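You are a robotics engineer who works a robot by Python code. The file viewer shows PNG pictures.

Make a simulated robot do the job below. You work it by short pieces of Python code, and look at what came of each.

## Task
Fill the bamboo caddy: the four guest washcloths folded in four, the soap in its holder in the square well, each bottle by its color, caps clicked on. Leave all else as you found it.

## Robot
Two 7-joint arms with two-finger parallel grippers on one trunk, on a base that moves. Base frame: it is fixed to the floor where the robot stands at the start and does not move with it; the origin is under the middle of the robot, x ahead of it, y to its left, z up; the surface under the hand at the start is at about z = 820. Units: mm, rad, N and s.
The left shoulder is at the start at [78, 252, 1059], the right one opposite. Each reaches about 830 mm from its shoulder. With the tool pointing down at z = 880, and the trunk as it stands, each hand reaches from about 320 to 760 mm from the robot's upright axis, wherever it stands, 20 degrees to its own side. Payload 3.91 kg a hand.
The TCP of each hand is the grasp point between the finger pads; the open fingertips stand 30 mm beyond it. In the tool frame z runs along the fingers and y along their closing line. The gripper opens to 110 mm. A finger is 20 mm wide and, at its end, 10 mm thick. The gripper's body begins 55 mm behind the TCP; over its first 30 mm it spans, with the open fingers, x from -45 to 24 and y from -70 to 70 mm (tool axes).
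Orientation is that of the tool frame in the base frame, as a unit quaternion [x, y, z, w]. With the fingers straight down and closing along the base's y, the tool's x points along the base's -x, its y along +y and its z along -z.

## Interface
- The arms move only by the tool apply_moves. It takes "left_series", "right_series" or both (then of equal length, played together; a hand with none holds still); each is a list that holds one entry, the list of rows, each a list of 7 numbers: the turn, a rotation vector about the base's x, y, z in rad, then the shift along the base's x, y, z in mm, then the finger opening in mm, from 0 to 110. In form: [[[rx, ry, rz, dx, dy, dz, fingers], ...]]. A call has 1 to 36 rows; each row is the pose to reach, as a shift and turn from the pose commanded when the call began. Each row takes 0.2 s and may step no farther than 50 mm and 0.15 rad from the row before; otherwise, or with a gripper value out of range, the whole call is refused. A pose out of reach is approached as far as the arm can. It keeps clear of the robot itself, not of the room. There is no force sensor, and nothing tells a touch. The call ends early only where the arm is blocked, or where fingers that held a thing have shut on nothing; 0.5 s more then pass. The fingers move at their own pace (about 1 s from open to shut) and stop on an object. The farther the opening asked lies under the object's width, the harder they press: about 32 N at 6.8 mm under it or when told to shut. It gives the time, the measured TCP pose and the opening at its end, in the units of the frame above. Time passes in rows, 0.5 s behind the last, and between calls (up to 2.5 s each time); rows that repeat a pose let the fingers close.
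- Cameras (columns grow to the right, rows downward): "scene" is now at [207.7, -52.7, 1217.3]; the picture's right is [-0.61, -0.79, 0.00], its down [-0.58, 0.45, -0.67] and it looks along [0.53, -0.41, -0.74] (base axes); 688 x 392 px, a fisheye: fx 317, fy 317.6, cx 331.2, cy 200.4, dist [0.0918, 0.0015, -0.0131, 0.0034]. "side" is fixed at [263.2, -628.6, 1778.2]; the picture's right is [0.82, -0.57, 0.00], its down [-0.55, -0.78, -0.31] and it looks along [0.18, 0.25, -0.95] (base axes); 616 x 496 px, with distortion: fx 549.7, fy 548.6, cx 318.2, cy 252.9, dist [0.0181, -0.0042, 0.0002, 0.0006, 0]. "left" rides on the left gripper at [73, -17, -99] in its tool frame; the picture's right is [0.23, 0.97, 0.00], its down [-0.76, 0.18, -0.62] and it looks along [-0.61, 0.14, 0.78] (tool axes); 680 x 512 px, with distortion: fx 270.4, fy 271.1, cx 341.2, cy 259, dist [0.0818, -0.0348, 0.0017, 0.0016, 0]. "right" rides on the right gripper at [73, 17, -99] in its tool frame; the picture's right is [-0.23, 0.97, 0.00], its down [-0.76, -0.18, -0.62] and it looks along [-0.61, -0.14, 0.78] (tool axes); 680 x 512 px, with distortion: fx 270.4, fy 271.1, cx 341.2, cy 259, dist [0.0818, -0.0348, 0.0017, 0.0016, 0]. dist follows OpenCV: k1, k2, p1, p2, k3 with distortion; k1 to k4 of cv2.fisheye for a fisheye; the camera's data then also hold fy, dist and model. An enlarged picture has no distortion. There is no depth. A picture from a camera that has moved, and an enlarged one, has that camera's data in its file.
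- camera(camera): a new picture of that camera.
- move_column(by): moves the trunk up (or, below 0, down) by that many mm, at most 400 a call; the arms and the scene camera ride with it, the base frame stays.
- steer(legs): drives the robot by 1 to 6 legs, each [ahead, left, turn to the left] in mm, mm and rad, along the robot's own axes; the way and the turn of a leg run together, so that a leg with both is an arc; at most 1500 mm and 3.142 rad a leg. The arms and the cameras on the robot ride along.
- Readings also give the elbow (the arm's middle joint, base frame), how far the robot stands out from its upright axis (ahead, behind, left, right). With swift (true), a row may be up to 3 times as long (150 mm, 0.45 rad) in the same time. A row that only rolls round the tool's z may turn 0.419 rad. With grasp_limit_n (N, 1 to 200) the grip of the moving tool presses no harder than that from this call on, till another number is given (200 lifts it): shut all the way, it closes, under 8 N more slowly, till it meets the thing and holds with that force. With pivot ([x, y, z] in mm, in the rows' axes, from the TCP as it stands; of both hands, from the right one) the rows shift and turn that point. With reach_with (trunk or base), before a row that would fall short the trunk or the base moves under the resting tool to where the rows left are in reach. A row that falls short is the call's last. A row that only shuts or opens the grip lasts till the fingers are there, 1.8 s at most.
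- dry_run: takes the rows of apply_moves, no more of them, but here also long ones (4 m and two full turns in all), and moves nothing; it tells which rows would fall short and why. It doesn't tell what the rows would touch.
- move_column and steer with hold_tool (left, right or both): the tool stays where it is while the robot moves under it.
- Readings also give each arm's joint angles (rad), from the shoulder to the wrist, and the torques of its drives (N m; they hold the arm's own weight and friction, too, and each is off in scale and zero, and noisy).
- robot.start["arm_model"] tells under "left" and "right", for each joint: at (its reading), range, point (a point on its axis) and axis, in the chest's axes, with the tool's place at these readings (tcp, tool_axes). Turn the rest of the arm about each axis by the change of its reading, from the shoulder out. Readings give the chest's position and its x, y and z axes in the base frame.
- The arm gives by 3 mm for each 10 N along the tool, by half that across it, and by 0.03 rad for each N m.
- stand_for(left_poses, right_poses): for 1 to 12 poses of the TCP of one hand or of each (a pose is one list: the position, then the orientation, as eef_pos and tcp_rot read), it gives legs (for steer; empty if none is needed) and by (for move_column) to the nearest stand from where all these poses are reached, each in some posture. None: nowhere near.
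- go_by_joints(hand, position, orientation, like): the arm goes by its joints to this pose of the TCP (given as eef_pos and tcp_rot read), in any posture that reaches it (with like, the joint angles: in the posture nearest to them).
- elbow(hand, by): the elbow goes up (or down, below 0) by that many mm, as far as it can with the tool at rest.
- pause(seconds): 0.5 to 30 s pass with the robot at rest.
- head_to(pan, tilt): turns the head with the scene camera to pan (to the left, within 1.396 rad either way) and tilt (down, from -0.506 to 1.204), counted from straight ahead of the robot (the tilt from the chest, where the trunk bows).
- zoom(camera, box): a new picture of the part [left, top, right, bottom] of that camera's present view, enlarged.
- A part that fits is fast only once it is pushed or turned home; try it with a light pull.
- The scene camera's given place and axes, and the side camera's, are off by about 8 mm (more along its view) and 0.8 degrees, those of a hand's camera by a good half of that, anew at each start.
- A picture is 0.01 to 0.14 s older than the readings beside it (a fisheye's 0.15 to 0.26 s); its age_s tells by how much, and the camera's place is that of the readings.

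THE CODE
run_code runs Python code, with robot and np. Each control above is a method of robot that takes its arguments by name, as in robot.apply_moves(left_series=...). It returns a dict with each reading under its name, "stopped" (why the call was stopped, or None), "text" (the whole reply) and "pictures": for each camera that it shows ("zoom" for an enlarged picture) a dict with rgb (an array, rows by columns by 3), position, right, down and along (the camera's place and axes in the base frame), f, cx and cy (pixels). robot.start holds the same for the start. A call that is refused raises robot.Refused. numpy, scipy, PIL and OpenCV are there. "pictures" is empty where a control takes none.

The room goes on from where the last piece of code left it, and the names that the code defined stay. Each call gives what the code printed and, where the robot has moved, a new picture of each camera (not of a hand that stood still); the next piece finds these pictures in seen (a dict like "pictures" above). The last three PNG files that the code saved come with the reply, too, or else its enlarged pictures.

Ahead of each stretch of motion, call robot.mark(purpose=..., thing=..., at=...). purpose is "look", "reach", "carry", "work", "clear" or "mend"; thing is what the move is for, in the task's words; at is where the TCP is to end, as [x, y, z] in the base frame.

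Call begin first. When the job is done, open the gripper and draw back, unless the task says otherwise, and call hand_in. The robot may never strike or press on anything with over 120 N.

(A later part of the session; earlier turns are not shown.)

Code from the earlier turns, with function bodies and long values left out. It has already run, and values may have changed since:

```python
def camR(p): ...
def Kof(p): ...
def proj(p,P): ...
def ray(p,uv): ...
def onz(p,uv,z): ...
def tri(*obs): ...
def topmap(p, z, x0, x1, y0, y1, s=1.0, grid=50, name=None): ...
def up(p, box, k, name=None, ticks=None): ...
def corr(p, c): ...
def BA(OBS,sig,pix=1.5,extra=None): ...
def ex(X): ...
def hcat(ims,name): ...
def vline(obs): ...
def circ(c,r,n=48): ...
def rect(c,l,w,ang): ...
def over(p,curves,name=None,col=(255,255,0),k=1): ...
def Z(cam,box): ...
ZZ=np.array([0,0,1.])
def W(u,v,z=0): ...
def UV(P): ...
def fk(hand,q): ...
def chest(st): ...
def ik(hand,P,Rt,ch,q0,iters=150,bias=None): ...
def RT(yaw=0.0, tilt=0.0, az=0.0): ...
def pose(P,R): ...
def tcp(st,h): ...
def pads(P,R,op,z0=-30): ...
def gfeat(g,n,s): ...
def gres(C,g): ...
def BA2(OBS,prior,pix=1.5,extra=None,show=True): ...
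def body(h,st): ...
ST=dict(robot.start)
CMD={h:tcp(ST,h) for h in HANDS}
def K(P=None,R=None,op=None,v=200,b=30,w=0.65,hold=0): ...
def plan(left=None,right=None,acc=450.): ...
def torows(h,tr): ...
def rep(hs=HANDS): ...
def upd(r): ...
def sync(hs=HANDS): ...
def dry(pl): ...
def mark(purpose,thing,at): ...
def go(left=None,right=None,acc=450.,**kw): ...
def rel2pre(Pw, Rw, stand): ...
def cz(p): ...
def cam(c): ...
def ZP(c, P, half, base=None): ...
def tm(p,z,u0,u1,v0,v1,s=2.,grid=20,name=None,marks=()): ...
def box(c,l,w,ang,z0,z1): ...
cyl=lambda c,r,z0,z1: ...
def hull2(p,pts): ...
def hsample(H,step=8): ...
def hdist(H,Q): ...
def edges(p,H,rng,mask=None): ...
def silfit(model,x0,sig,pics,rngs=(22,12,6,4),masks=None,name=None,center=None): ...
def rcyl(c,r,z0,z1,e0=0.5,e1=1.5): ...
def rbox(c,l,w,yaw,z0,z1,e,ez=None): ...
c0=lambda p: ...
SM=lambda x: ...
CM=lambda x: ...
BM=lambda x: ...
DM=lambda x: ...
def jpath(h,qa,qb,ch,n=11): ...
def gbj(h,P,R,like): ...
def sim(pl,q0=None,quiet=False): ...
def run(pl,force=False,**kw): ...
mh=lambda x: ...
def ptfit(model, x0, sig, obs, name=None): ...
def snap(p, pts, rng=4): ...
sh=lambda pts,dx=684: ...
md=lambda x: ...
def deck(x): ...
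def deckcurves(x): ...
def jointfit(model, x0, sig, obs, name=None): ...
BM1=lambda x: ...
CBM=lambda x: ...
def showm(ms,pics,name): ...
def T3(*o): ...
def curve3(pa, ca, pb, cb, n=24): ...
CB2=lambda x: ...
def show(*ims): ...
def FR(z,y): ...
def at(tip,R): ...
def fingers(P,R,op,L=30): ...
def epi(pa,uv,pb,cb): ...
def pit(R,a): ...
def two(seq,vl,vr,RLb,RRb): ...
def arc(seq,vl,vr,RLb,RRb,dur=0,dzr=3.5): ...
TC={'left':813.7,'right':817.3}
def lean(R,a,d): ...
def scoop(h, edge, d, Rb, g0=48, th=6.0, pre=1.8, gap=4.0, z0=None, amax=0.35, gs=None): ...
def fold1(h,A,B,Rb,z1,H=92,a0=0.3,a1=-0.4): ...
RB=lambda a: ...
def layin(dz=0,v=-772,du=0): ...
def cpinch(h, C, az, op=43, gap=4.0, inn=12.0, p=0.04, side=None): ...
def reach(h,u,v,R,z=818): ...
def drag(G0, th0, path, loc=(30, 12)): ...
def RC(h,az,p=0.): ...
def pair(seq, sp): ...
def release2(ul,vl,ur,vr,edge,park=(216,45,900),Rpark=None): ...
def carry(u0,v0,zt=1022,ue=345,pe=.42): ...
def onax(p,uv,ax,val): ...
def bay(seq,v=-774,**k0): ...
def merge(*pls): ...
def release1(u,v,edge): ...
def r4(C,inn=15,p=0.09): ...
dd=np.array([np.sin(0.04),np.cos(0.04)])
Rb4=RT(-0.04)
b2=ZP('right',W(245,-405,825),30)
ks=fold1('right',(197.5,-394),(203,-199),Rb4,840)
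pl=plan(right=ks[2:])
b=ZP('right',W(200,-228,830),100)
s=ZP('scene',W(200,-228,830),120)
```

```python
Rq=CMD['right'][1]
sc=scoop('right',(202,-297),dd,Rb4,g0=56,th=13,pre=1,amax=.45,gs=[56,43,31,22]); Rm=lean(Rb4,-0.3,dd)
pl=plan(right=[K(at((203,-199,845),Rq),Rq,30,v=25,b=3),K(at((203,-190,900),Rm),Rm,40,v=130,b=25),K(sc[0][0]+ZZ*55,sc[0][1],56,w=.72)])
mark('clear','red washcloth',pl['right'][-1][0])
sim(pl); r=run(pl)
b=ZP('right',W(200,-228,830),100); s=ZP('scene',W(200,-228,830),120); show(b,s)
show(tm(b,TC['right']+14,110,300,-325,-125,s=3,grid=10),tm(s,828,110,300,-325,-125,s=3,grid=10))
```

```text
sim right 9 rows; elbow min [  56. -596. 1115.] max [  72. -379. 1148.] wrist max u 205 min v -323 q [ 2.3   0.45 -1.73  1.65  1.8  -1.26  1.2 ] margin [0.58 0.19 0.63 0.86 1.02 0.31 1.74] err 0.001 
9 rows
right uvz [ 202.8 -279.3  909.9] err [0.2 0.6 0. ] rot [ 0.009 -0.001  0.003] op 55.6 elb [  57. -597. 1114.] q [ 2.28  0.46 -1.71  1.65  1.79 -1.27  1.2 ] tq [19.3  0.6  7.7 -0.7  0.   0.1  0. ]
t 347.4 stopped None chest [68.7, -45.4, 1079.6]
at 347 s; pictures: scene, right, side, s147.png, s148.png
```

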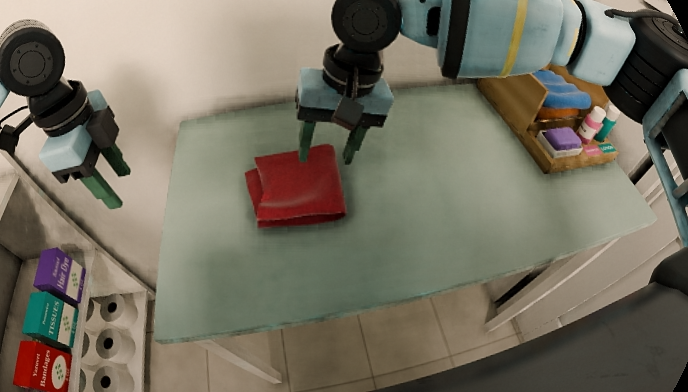

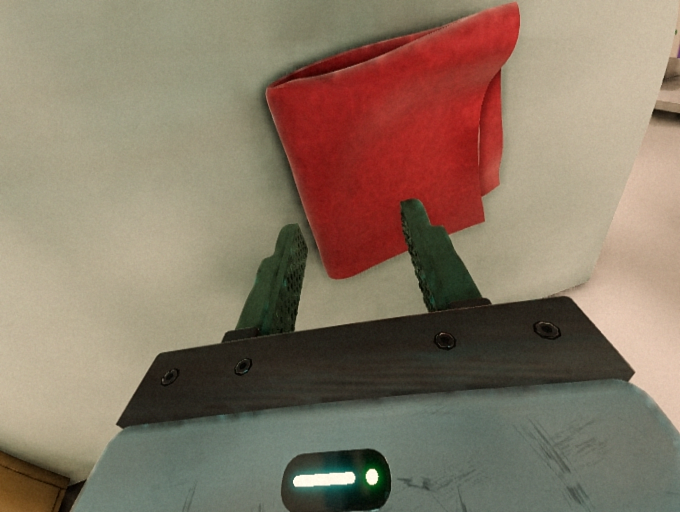

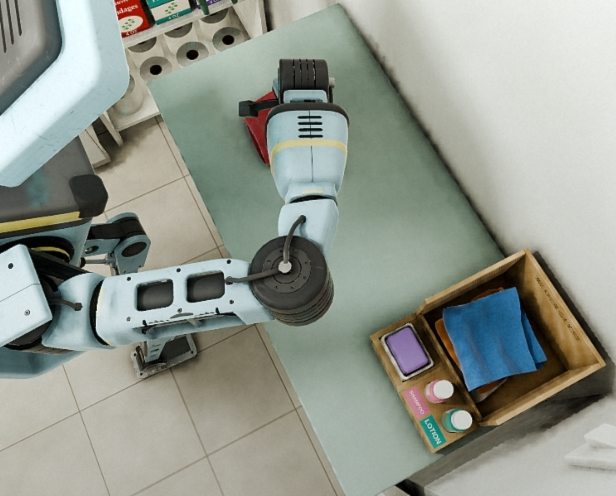

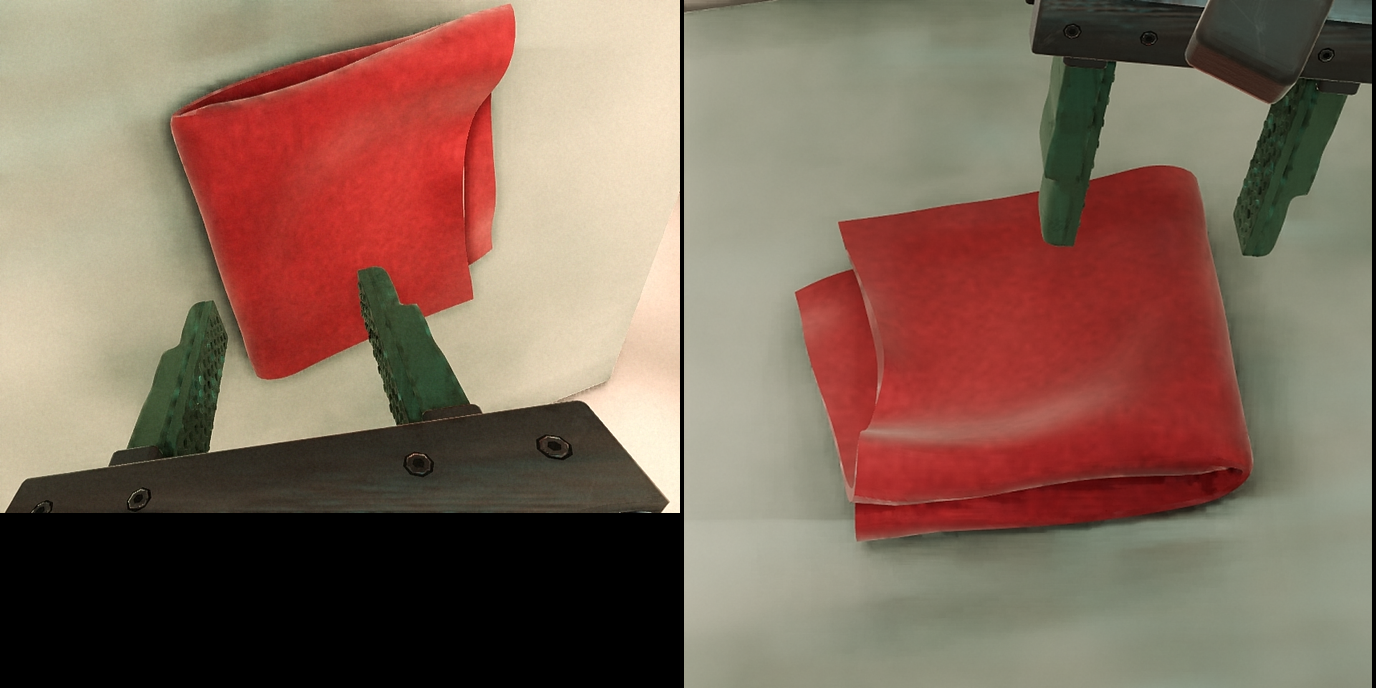

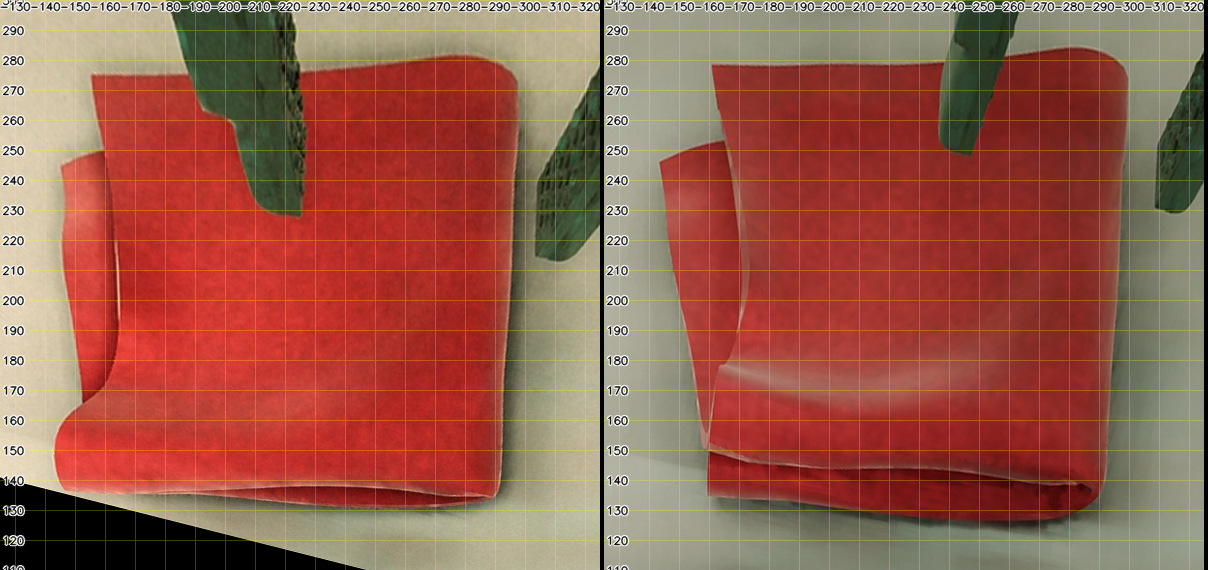

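```python
sc=scoop('right',(204,-295.5),dd,Rb4,g0=56,th=13,pre=1,amax=.45,gs=[56,43,31,22])
mark('reach','red washcloth',sc[-1][0])
pl=plan(right=[K(sc[0][0],sc[0][1],56,v=100)]); pl['right']+=sc[1:]+[(sc[-1][0],sc[-1][1],0.)]
r=run(pl)
b=ZP('right',W(204,-250,835),80); s=ZP('scene',W(204,-240,835),110); show(b,s)
if 12.3<ST['right_opening']<18:
    pl=carry(205,-254,zt=1042)
    mark('carry','red washcloth',at((301,-772,920),RB(.15)))
    sim(pl); r=run(pl)
    b=ZP('right',W(345,-770,920),130); s=ZP('scene',W(345,-770,950),130); show(b,s)
```

```text
8 rows
right uvz [ 206.1 -267.3  856.2] err [0.9 0.5 2. ] rot [ 0.008 -0.002  0.004] op 13.2 elb [  52. -618. 1064.] q [ 2.12  0.52 -1.69  1.67  1.74 -1.03  1.12] tq [16.8 -0.   6.2  0.8  0.2  0.   0. ]
t 349.8 stopped None chest [68.2, -45.5, 1080.6]
sim right 21 rows; elbow min [ -37. -716. 1072.] max [  56. -599. 1190.] wrist max u 276 min v -774 q [ 2.55  0.88 -1.79  0.8   1.73 -1.42  1.48] margin [0.33 0.87 0.75 0.46 0.93 0.29 1.5 ] err 0.001 
21 rows
right uvz [ 331.9 -773.2 1071.3] err [ 0.3  0.8 -0.8] rot [-0.003 -0.001  0.006] op 11.9 elb [ -38. -717. 1161.] q [ 2.56  0.89 -1.8   0.81  1.73 -1.42  1.47] tq [18.8 -5.2  5.7 -0.7  0.   0.6  0. ]
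t 354.4 stopped None chest [68.6, -45.4, 1080.2]
at 356 s; pictures: scene, right, side, s149.png, s150.png
```

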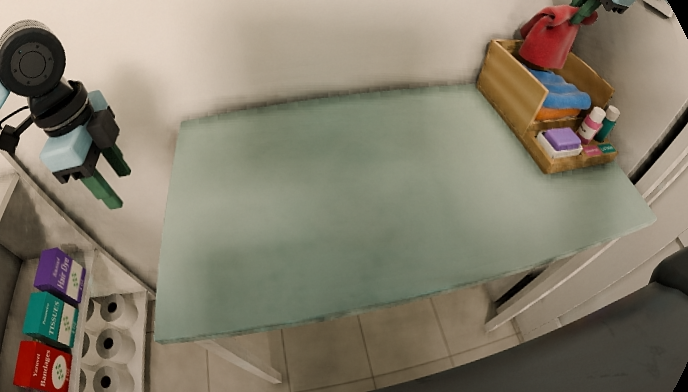

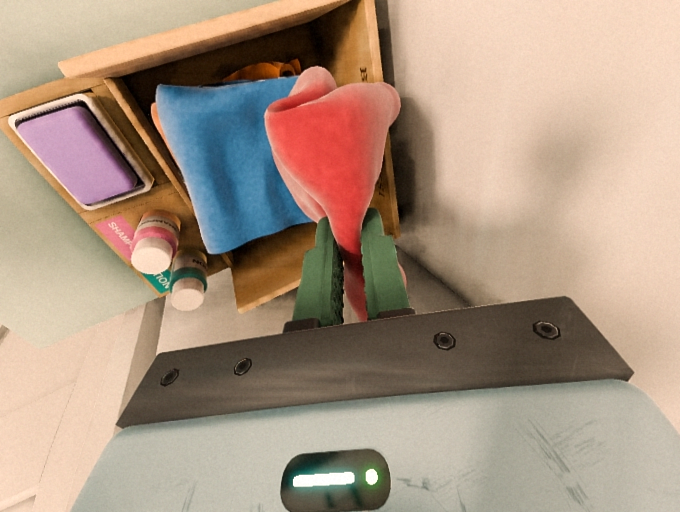

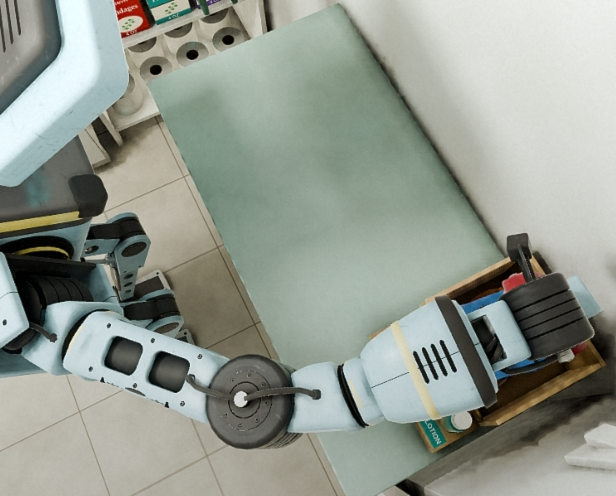

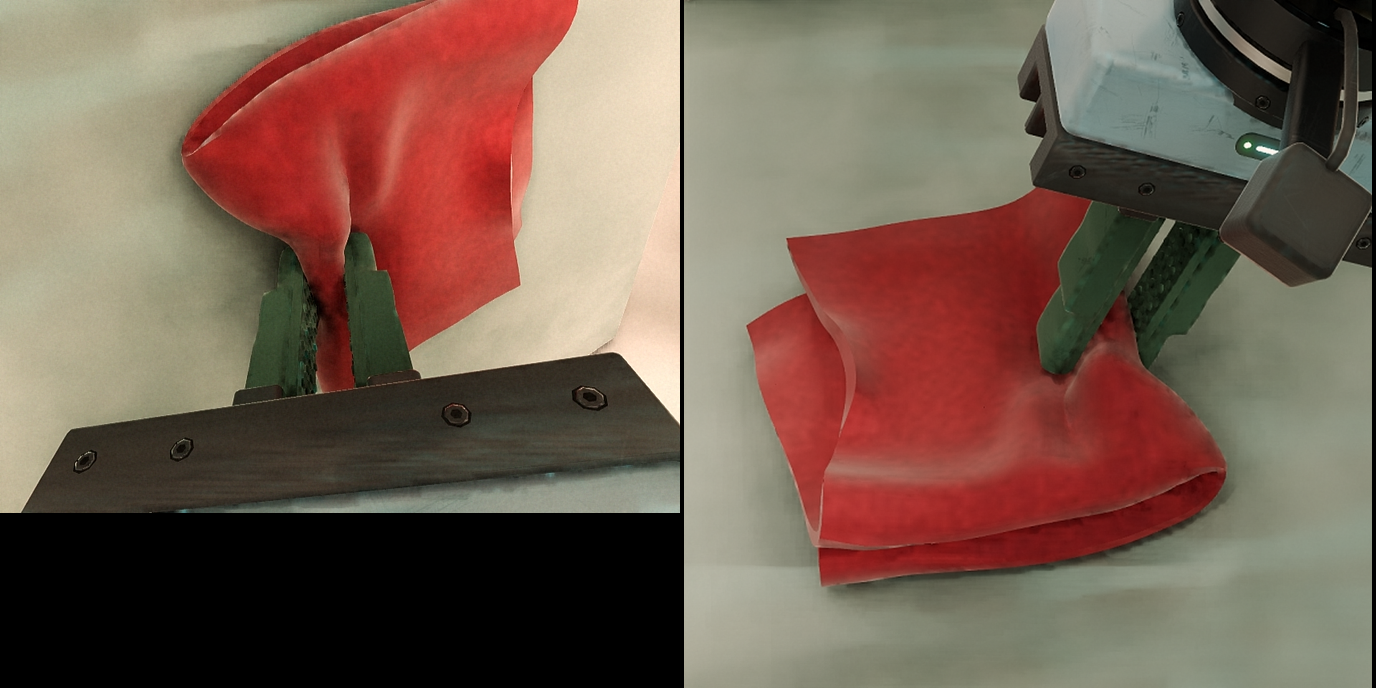

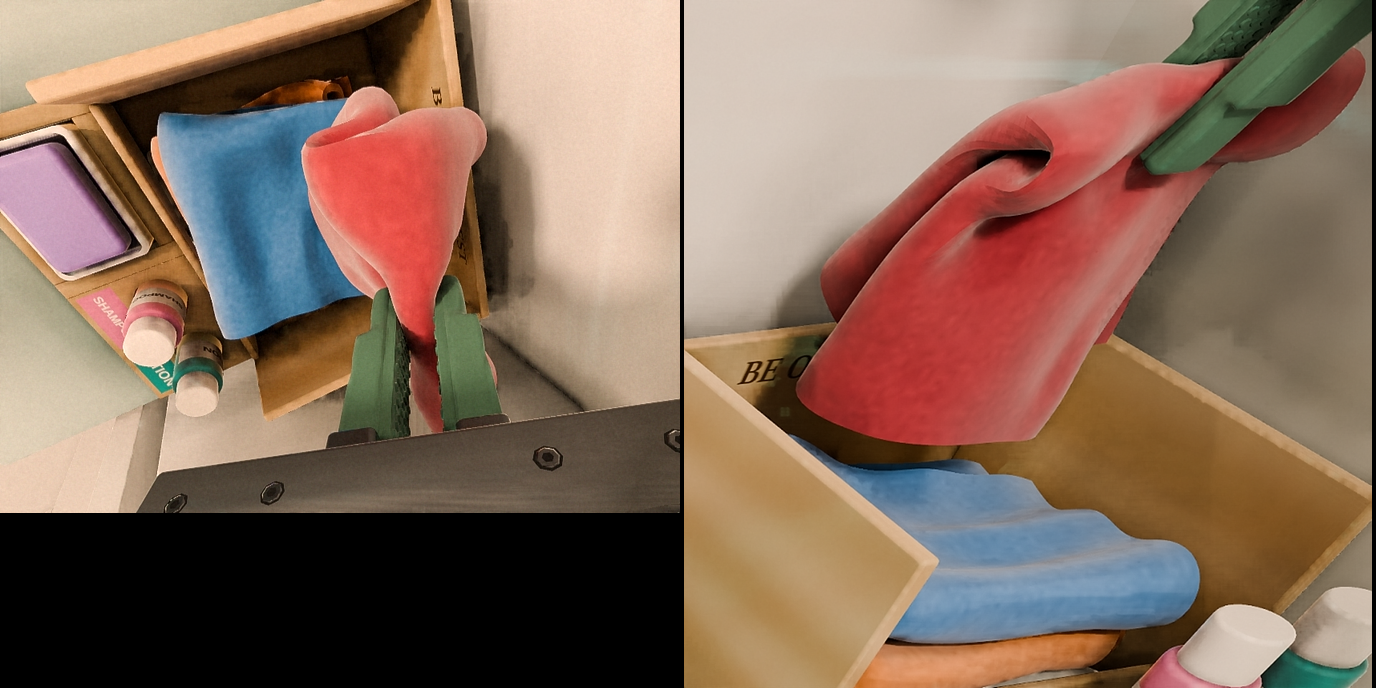

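```python
print('lower L',T3((s,(114,392)),(b,(372,90))))
print('upper L',T3((s,(138,272)),(b,(478,118))))
for v in (-825,-835,-845): print('lowR',onax(s,(352,437),1,v))
for v in (-770,-780): print('lowM',onax(s,(250,443),1,v))
print('blue top BR',onax(s,(348,481),1,-845),'third',onax(s,(295,462),1,-838),'back mid',onax(s,(175,466),0,372),'left',onax(s,(110,436),0,392))
print('blue FR',T3((s,(510,570)),(b,(230,336))))
```

```text
lower L (array([ 379.3, -709.4,  936.6]), [3.1, 3.1])
upper L (array([ 423.8, -732.8,  966.8]), [2.4, 2.4])
lowR [ 347.9 -825.   917.8]
lowR [ 355.5 -835.   912.8]
lowR [ 363.1 -845.   907.8]
lowM [ 347.9 -770.   921. ]
lowM [ 356.3 -780.   915.5]
blue top BR [ 350.7 -845.   892.7] third [ 376.1 -838.   889.4] back mid [ 372.  -763.5  898. ] left [ 392.  -737.6  905.2]
blue FR (array([ 246. , -820.7,  914.2]), [0.9, 0.9])
at 356 s; pictures: none, as the robot has not moved
```

```python
pl=plan(right=bay([(357,1030,.56,dict(v=90,b=12)),(377,1021,.70,dict(b=6)),(380,1015,.72,dict(v=50,b=3)),(370,1009,.72,dict(v=60,b=6)),(348,1002,.70,dict(v=70)),(326,988,.60,dict(v=70))]))
sim(pl); r=run(pl)
b=ZP('right',W(350,-770,935),100); s=ZP('scene',W(340,-770,940),100); show(b,s)
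```

```text
sim right 9 rows; elbow min [-105. -772. 1122.] max [ -44. -724. 1157.] wrist max u 249 min v -773 q [ 2.52  1.17 -1.82  1.27  1.62 -1.13  1.67] margin [0.41 1.32 0.75 0.83 1.14 0.64 1.33] err 0.001 
9 rows
right uvz [ 307.  -773.9 1014.7] err [-0.3  0.1 -0.5] rot [ 0.    -0.012  0.004] op 11.6 elb [-107. -774. 1121.] q [ 2.51  1.18 -1.81  1.28  1.62 -1.12  1.67] tq [15.6 -5.9  7.7 -0.4  0.   0.5 -0. ]
t 358.5 stopped None chest [68.4, -45.6, 1080.2]
at 359 s; pictures: scene, right, side, s151.png
```

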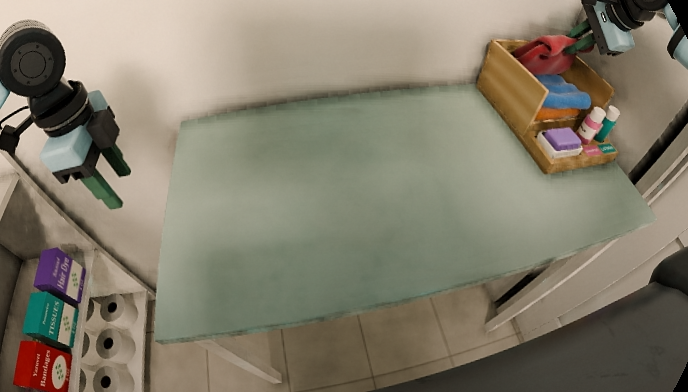

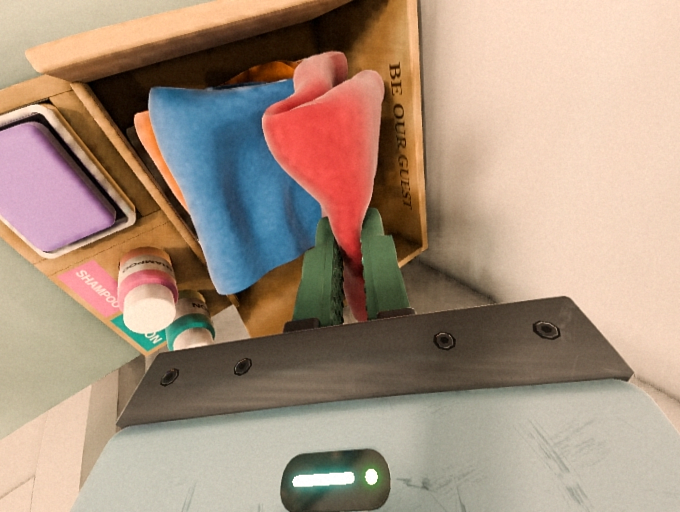

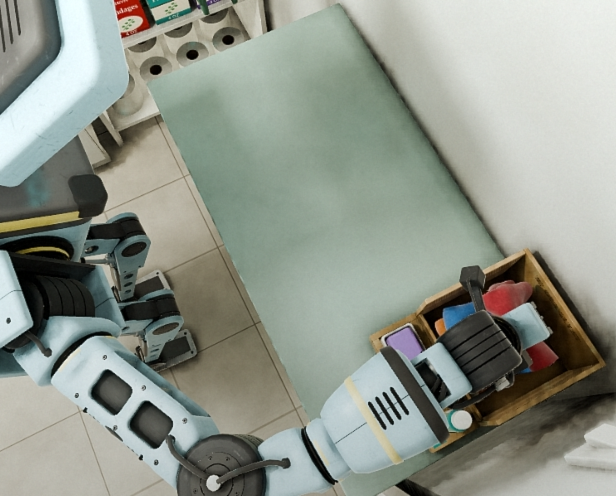

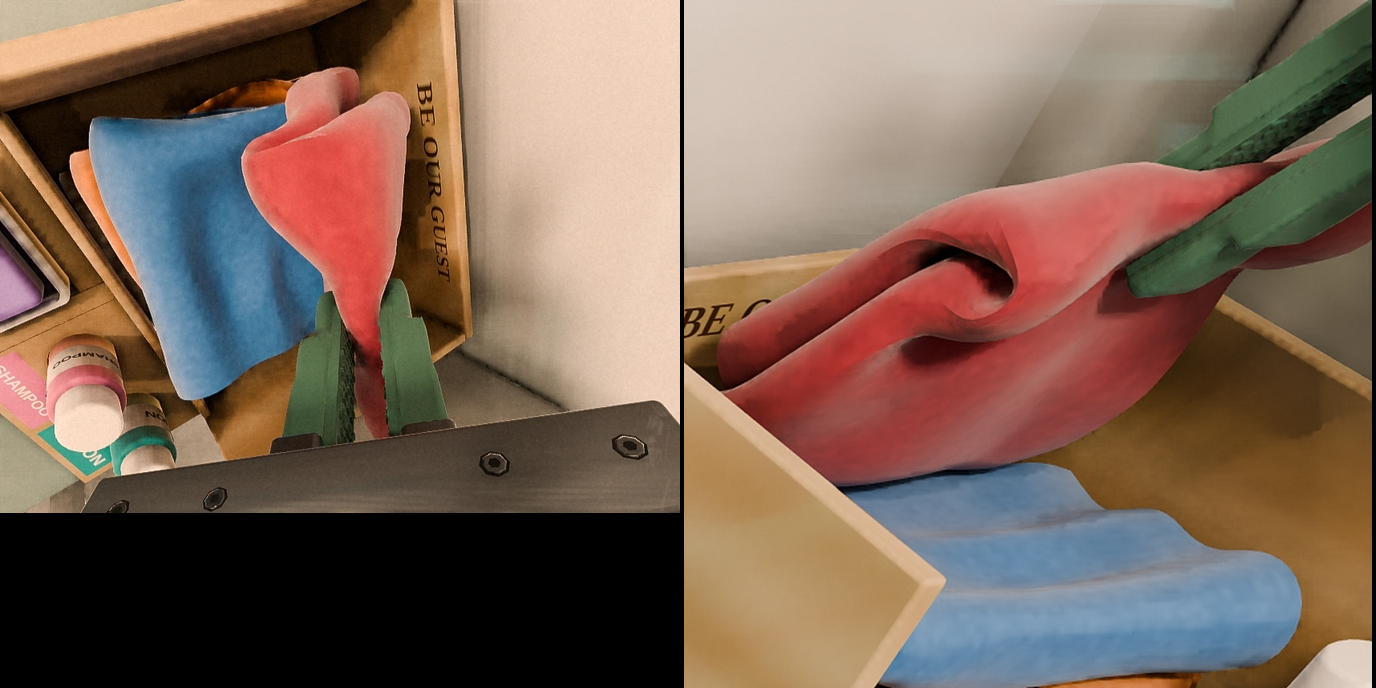

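```python
ks=[K(at((u,v,z),RB(a)),RB(a),v=vv,b=10) for u,v,z,a,vv in ((309,-775,966,.46,70),(299,-776,942,.27,70),(295,-776,925,.15,50))]
r=go(right=ks)
mark('clear','red washcloth',at((288,-750,1010),RB(.15)))
r=go(right=[K(at((294,-776,927),RB(.15)),RB(.15),42,v=6,b=2),K(at((289,-776,972),RB(.15)),RB(.15),v=100,b=20),K(at((288,-750,1010),RB(.15)),RB(.15),v=160)])
b=ZP('right',W(335,-770,905),115); s=ZP('scene',W(330,-770,905),110); show(b,s)
```

```text
6 rows
right uvz [ 290.5 -774.9  957.3] err [ 0.4  1.1 -0.3] rot [ 0.001 -0.003  0.005] op 11.6 elb [ -43. -733. 1121.] q [ 2.41  0.96 -1.84  0.93  1.73 -1.48  1.52] tq [17.6 -3.6  5.6 -1.  -0.1  0.1 -0. ]
t 360.6 stopped None chest [68.6, -45.4, 1080.2]
7 rows
right uvz [ 283.5 -749.1 1042.1] err [ 0.5  0.9 -0.5] rot [-0.003 -0.007  0.002] op 42.4 elb [ -46. -724. 1157.] q [ 2.57  0.92 -1.84  0.95  1.73 -1.64  1.58] tq [18.  -5.7  6.4 -1.1 -0.1  0.1  0. ]
t 362.4 stopped None chest [68.7, -45.2, 1079.6]
at 363 s; pictures: scene, right, side, s152.png
```

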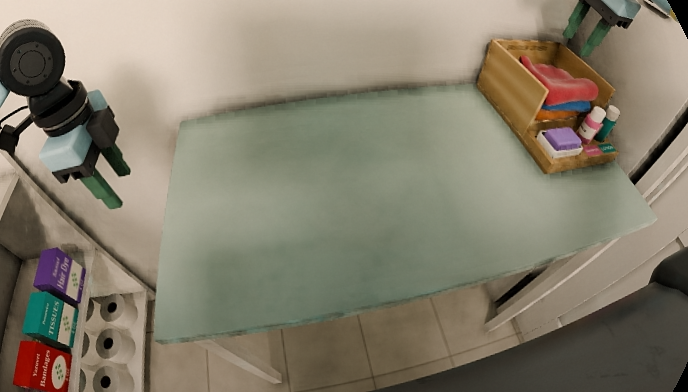

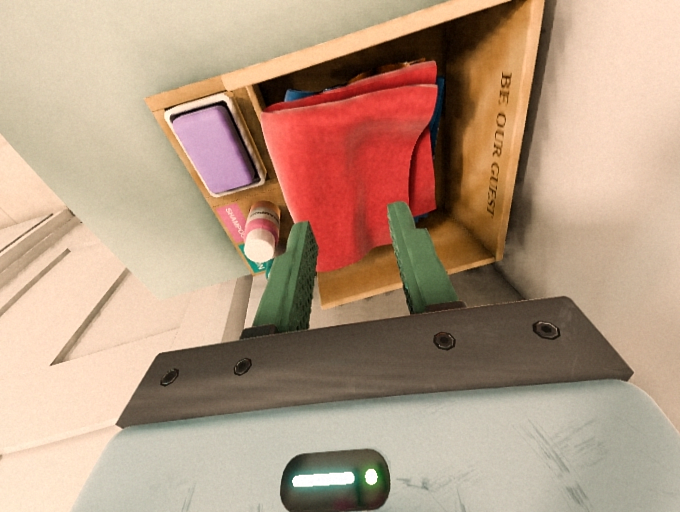

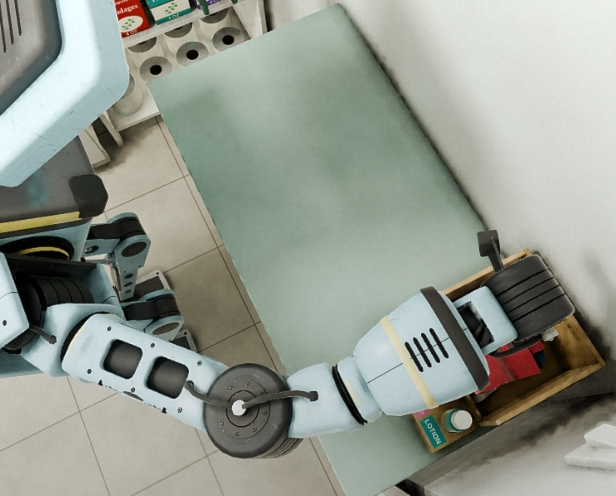

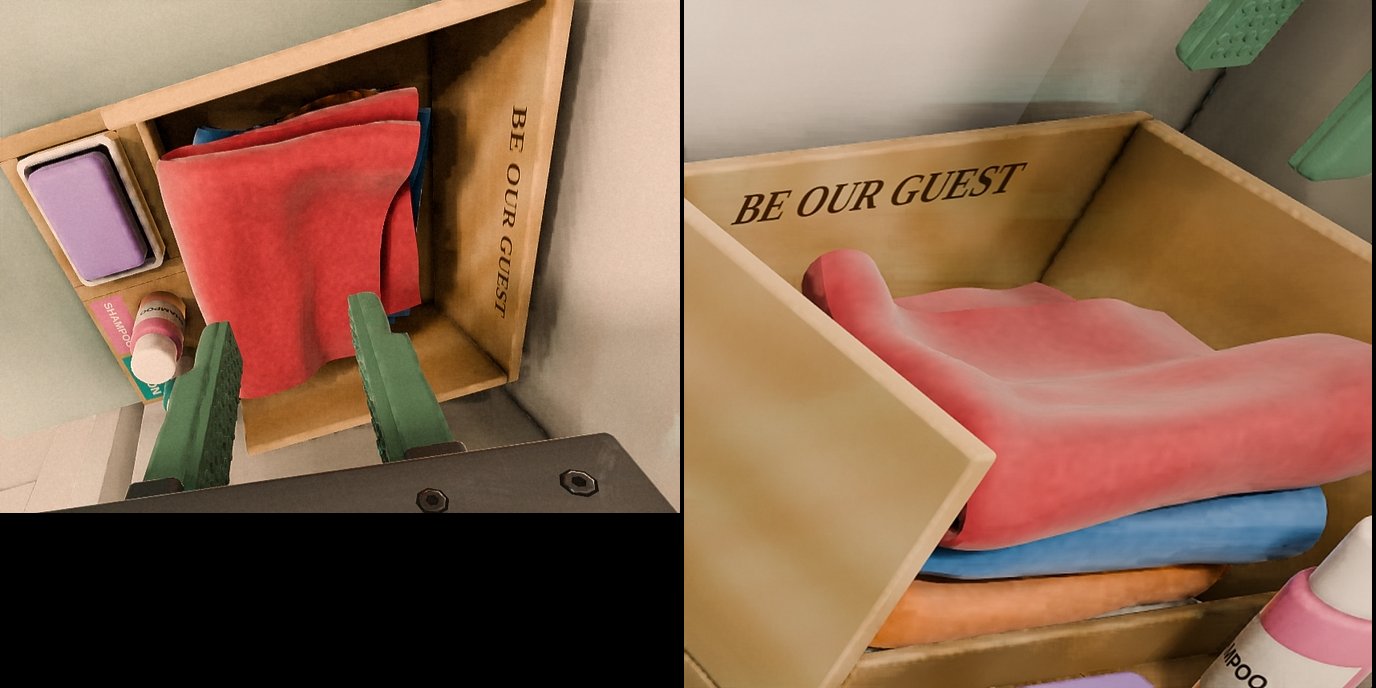

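```python
Rf=pit(RT(-1.3),0.15); Pf=at((215,-500,1000),Rf)
mark('clear','bamboo caddy',Pf)
pl=plan(right=[K(Pf,Rf,55,v=200)]); sim(pl); r=run(pl)
a=ZP('side',W(300,-775,890),150); s=ZP('scene',W(295,-775,890),135); show(a,s)
show(tm(a,920,160,450,-900,-650,s=2.4,grid=20))
```

```text
sim right 9 rows; elbow min [ -63. -737. 1158.] max [ -39. -711. 1176.] wrist max u 252 min v -741 q [ 2.62  0.87 -1.79  1.74  1.8  -1.58  2.15] margin [0.35 1.27 0.73 0.78 1.07 0.36 0.85] err 0.001 
9 rows
right uvz [ 210.  -499.8 1032.3] err [-0.1  0.2 -0.3] rot [ 0.001 -0.01   0.004] op 53.2 elb [ -42. -711. 1181.] q [ 2.64  0.87 -1.82  1.74  1.8  -1.56  2.15] tq [15.8 -3.   7.9 -1.8 -0.   0.1  0.1]
t 365.1 stopped None chest [68.5, -45.4, 1081.0]
at 365 s; pictures: scene, right, side, s153.png, s154.png
```

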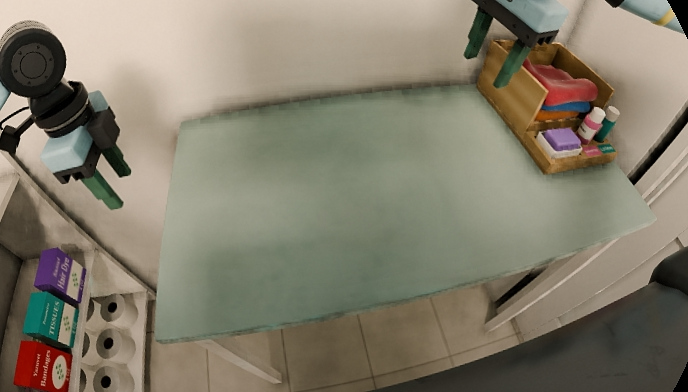

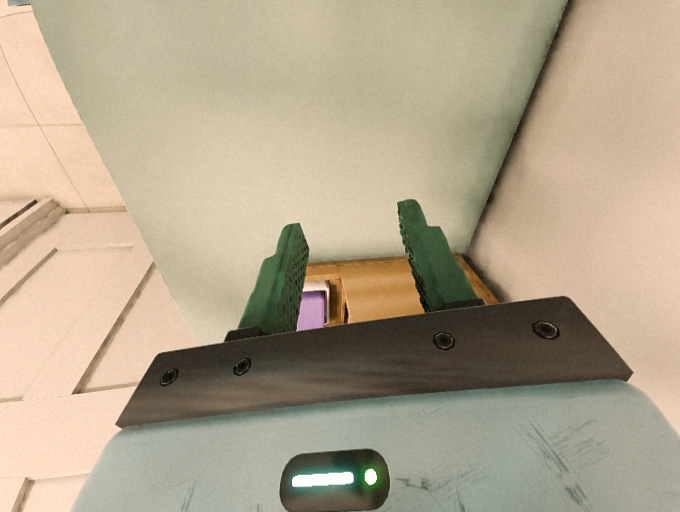

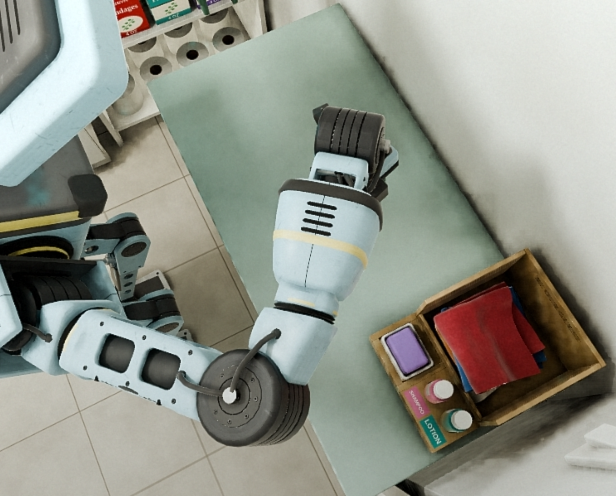

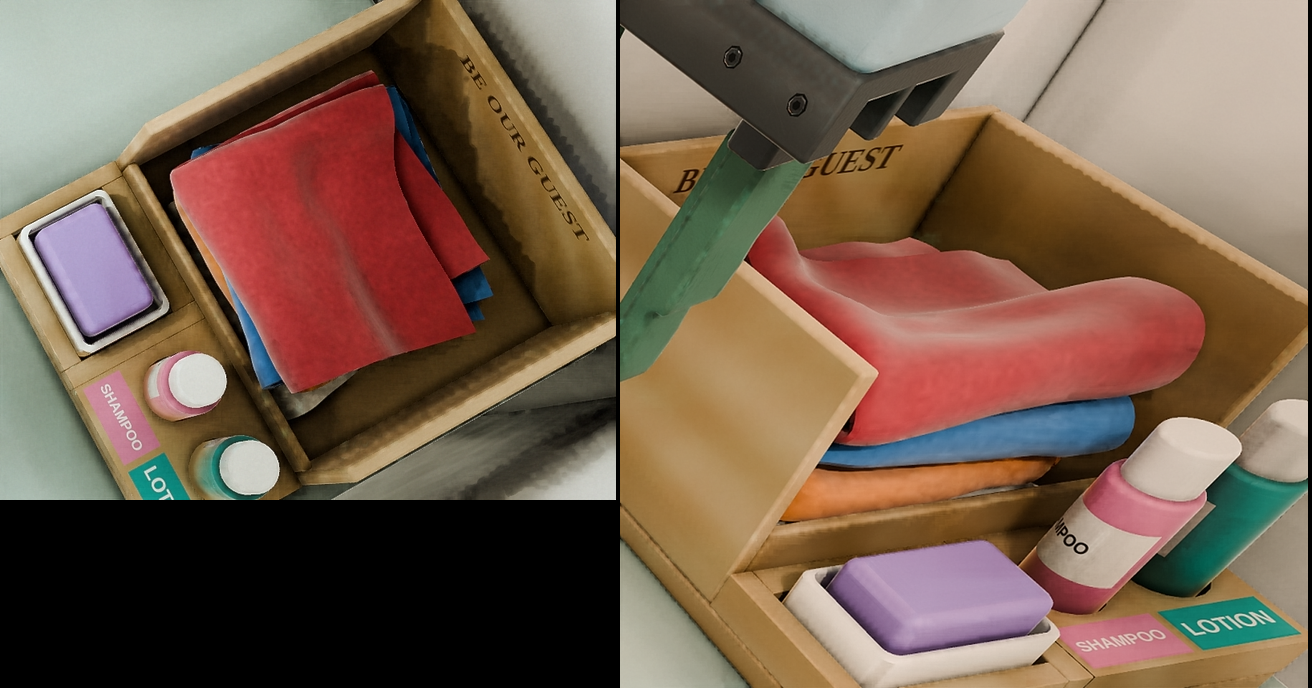

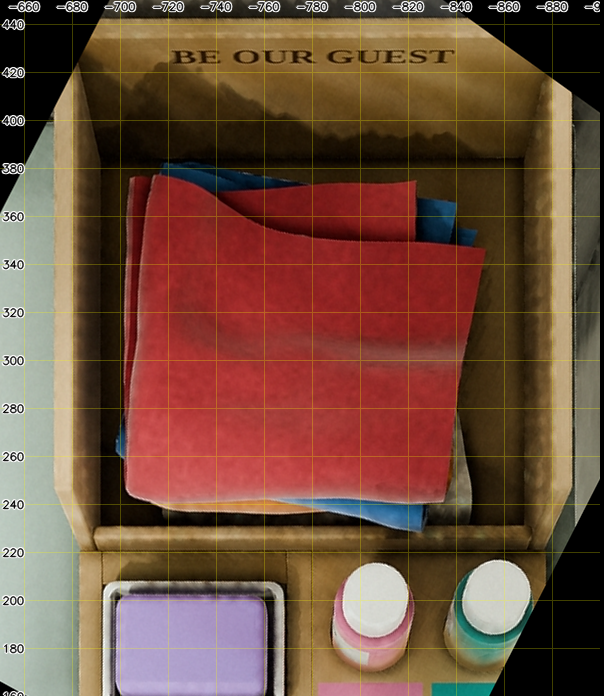

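```python
print('fold top right',onax(s,(505,279),1,-832),'fold front right',onax(s,(584,330),1,-836),'fold top mid',onax(s,(350,305),0,268))
print('top corner',T3((a,(474,333)),(s,(388,260))),'third',T3((a,(489,260)),(s,(293,238))))
print('front left',T3((a,(171,178)),(s,(228,425))))
a2=ZP('side',W(345,-820,905),55); s2=ZP('scene',W(325,-820,915),65); show(a2,s2)
a3=ZP('side',W(205,-780,880),105); s3=ZP('scene',W(205,-790,880),85); show(a3,s3)
```

```text
fold top right [ 286. -832.  935.] fold front right [ 248.1 -836.   933.9] fold top mid [ 268.  -737.4  945. ]
top corner (array([ 351. , -853.5,  906.1]), [0.6, 0.6]) third (array([ 379.9, -824.8,  905.7]), [0.6, 0.6])
front left (array([ 251.1, -703.1,  904.5]), [3.5, 3.5])
at 365 s; pictures: s155.png, s156.png
```

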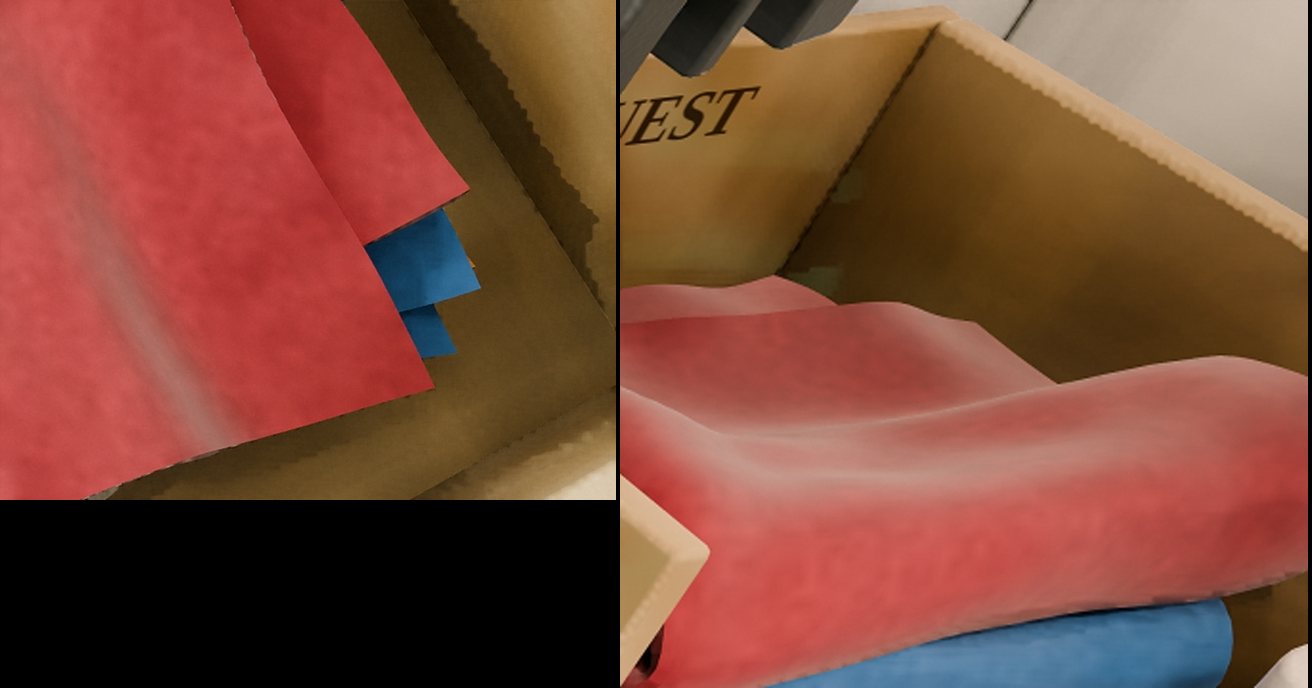

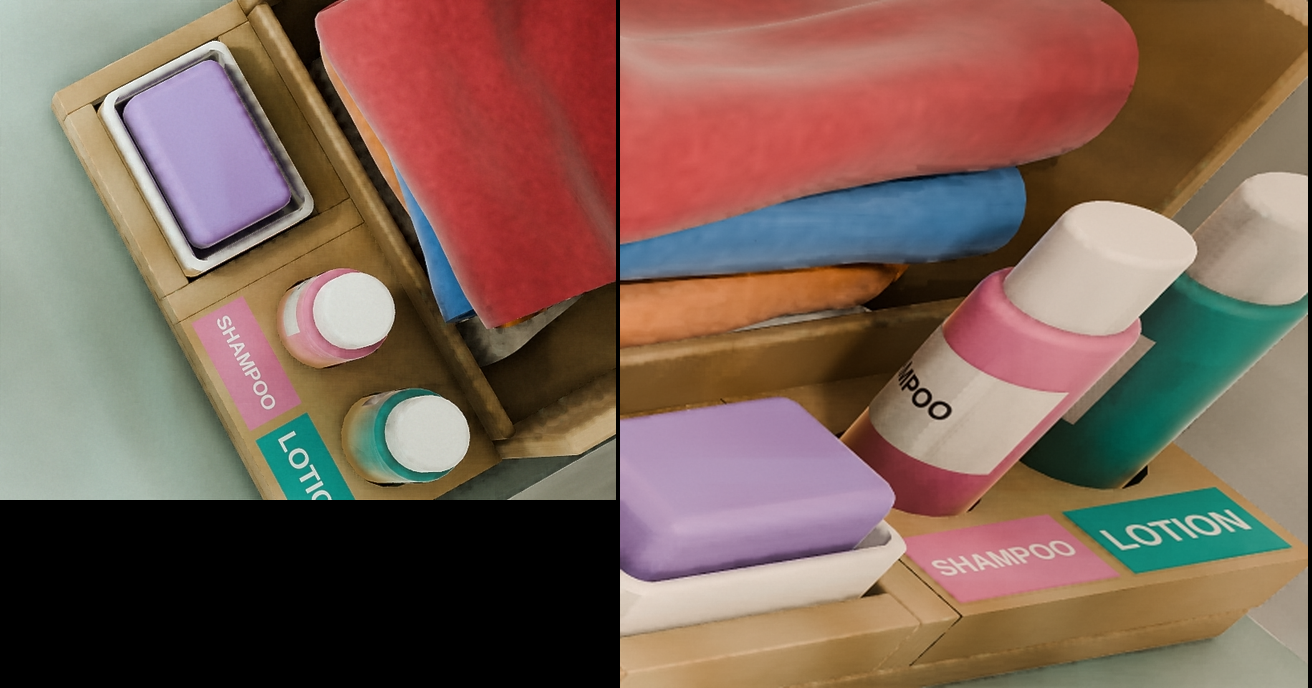

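```python
Rs=pit(RT(-0.05),0.15); Rm=pit(RT(-0.5),0.15); Rf=pit(RT(-0.3),0.1)
pl=plan(right=[K(at((245,-720,1000),Rm),Rm,44,v=200,b=50,w=.72),K(at((262,-800,975),Rs),Rs,40,v=150,b=15,w=.72),K(at((265,-800,944),Rs),Rs,v=70,b=6),K(at((282,-800,928),Rs),Rs,v=35,b=0),
               K(at((283,-800,985),Rs),Rs,v=110,b=20),K(at((255,-700,1003),Rs),Rs,55,v=200,b=50),K(at((205,-470,1000),Rf),Rf,v=200)])
if sim(pl):
    mark('mend','red washcloth',at((282,-800,928),Rs))
    i=int(np.argmin([UV(p_[0])[2] for p_ in pl['right']])); print(i,len(pl['right']))
    r=run({'right':pl['right'][:i+1]})
    b=ZP('right',W(330,-800,915),85); s=ZP('scene',W(310,-800,915),90); show(b,s)
```

```text
sim right 29 rows; elbow min [ -86. -757. 1121.] max [ -25. -695. 1184.] wrist max u 249 min v -800 q [ 2.61  0.8  -1.78  1.73  1.85 -1.6   1.21] margin [0.33 1.2  0.73 0.78 1.02 0.36 0.91] err 0.001 
15 29
16 rows
right uvz [ 277.5 -799.5  960.5] err [ 0.5  0.5 -0.1] rot [0.004 0.001 0.008] op 40.2 elb [ -52. -740. 1120.] q [ 2.4   0.99 -1.82  0.9   1.72 -1.5  -0.06] tq [17.5 -3.5  5.8 -0.4 -0.   0.2  0. ]
t 368.8 stopped None chest [68.3, -45.3, 1081.5]
at 369 s; pictures: scene, right, side, s157.png
```

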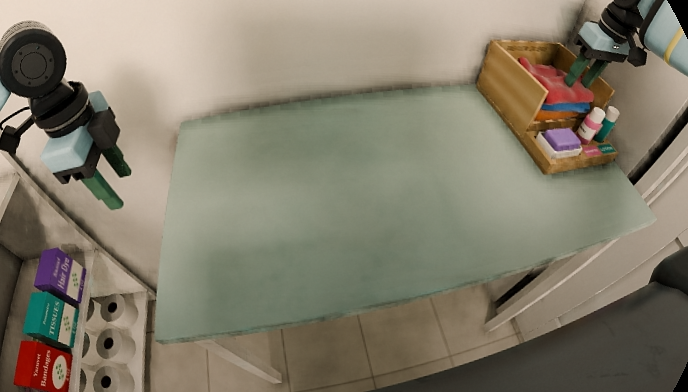

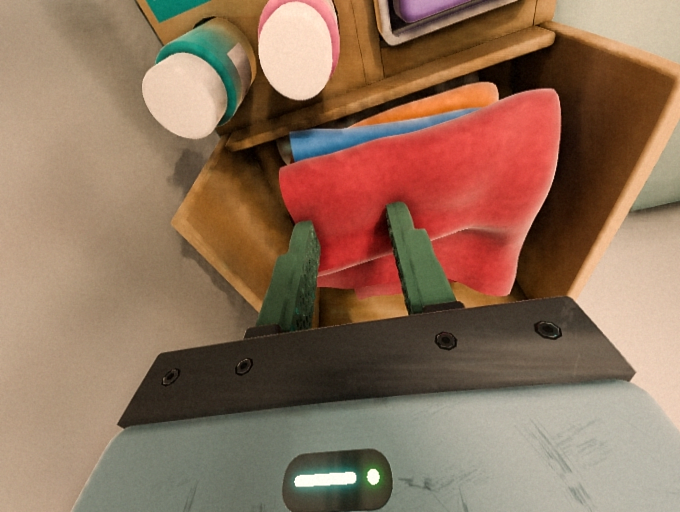

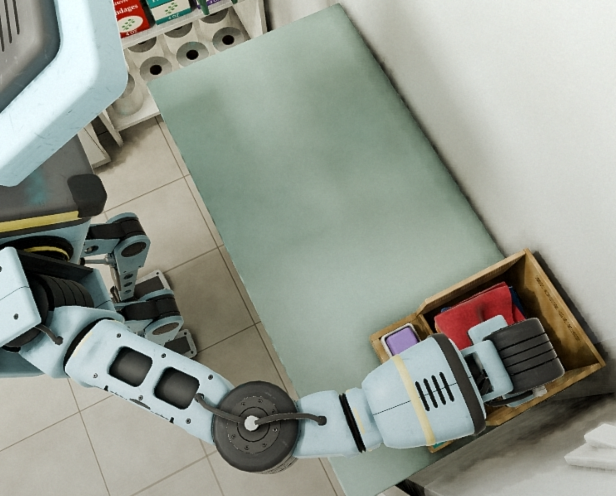

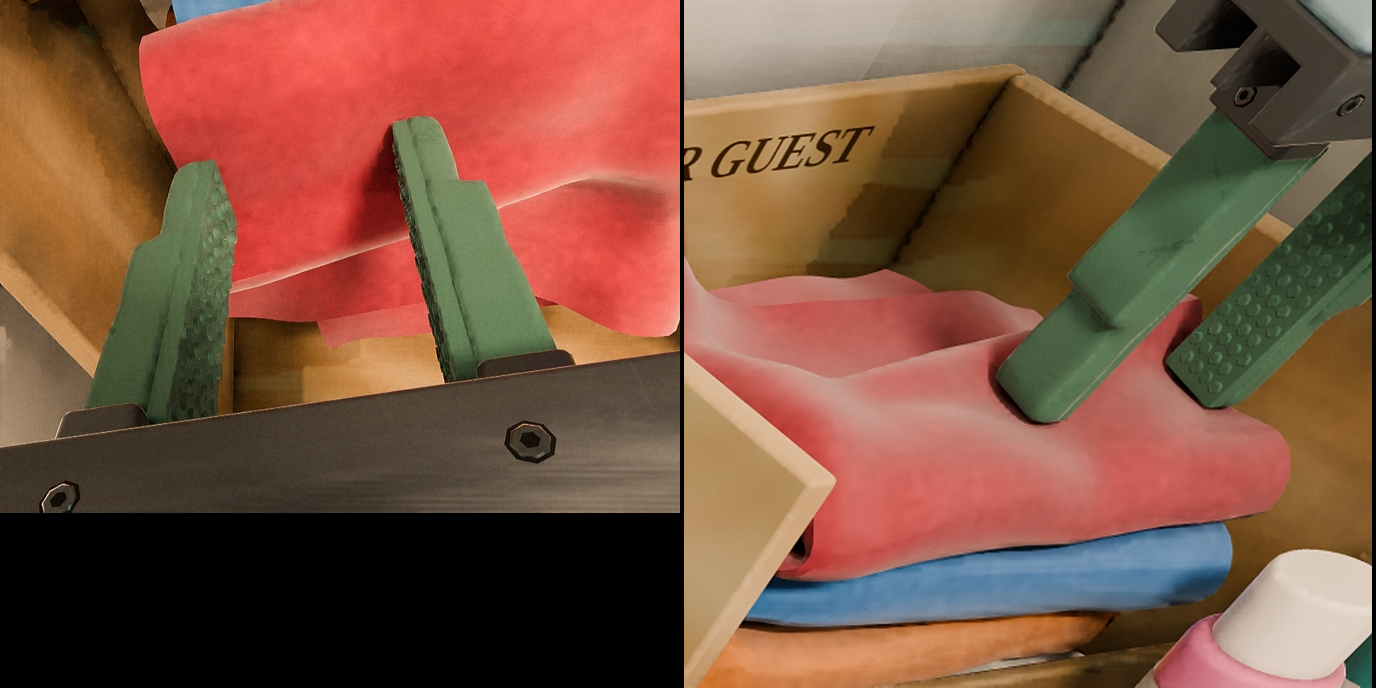

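```python
for v in (-832,-840): print('ripple right end',onax(s,(513,297),1,v))
print(epi(s,(300,338),b,[(232,290),(320,262),(410,238),(500,207),(570,182)]))
print(epi(s,(200,367),b,[(232,290),(320,262),(410,238),(500,207),(570,182),(640,185)]))
print('third corner',T3((s,(204,270)),(b,(330,347))))
print('top hem',epi(s,(280,291),b,[(230,316),(320,322),(420,303),(540,298)]),epi(s,(150,298),b,[(230,316),(320,322),(420,303),(540,298)]))
print('fold front',T3((s,(604,440)),(b,(141,40))))
```

```text
ripple right end [ 297.8 -832.   939.3]
ripple right end [ 303.2 -840.   935.6]
[(array([ 353.6, -844.7,  896.6]), np.float64(0.4)), (array([ 327. , -808.6,  915.9]), np.float64(1.0)), (array([ 305. , -778.1,  932.5]), np.float64(2.1)), (array([ 302.5, -774.7,  934.2]), np.float64(2.1)), (array([ 297.8, -768.4,  937.5]), np.float64(2.2)), (array([ 295.3, -765.1,  939.3]), np.float64(2.2)), (array([ 292.9, -761.9,  940.9]), np.float64(2.2)), (array([ 290.7, -758.9,  942.5]), np.float64(2.2)), (array([ 286.8, -753.8,  945.1]), np.float64(2.1)), (array([ 284.6, -750.8,  946.7]), np.float64(2.1)), (array([ 282.3, -747.7,  948.3]), np.float64(2.1))]
[(array([ 386.5, -856.8,  867.5]), np.float64(0.3)), (array([ 324.7, -776.3,  913.6]), np.float64(2.3)), (array([ 322.4, -773.4,  915.3]), np.float64(2.3)), (array([ 319.8, -770. ,  917.1]), np.float64(2.3)), (array([ 314.8, -763.6,  920.7]), np.float64(2.4)), (array([ 312.4, -760.6,  922.4]), np.float64(2.4)), (array([ 309.8, -757.3,  924.2]), np.float64(2.4)), (array([ 304.8, -751. ,  927.7]), np.float64(2.3)), (array([ 302.5, -748. ,  929.4]), np.float64(2.3)), (array([ 299.9, -744.8,  931.2]), np.float64(2.3)), (array([ 297.5, -741.7,  932.9]), np.float64(2.3))]
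third corner (array([ 372.9, -814.4,  913.2]), [2.4, 2.4])
top hem [(array([ 358.6, -831.7,  909.6]), np.float64(0.0))] [(array([ 384.9, -817.5,  895.2]), np.float64(0.0))]
fold front (array([ 242.2, -821.9,  929.9]), [3.0, 3.0])
at 369 s; pictures: none, as the robot has not moved
```

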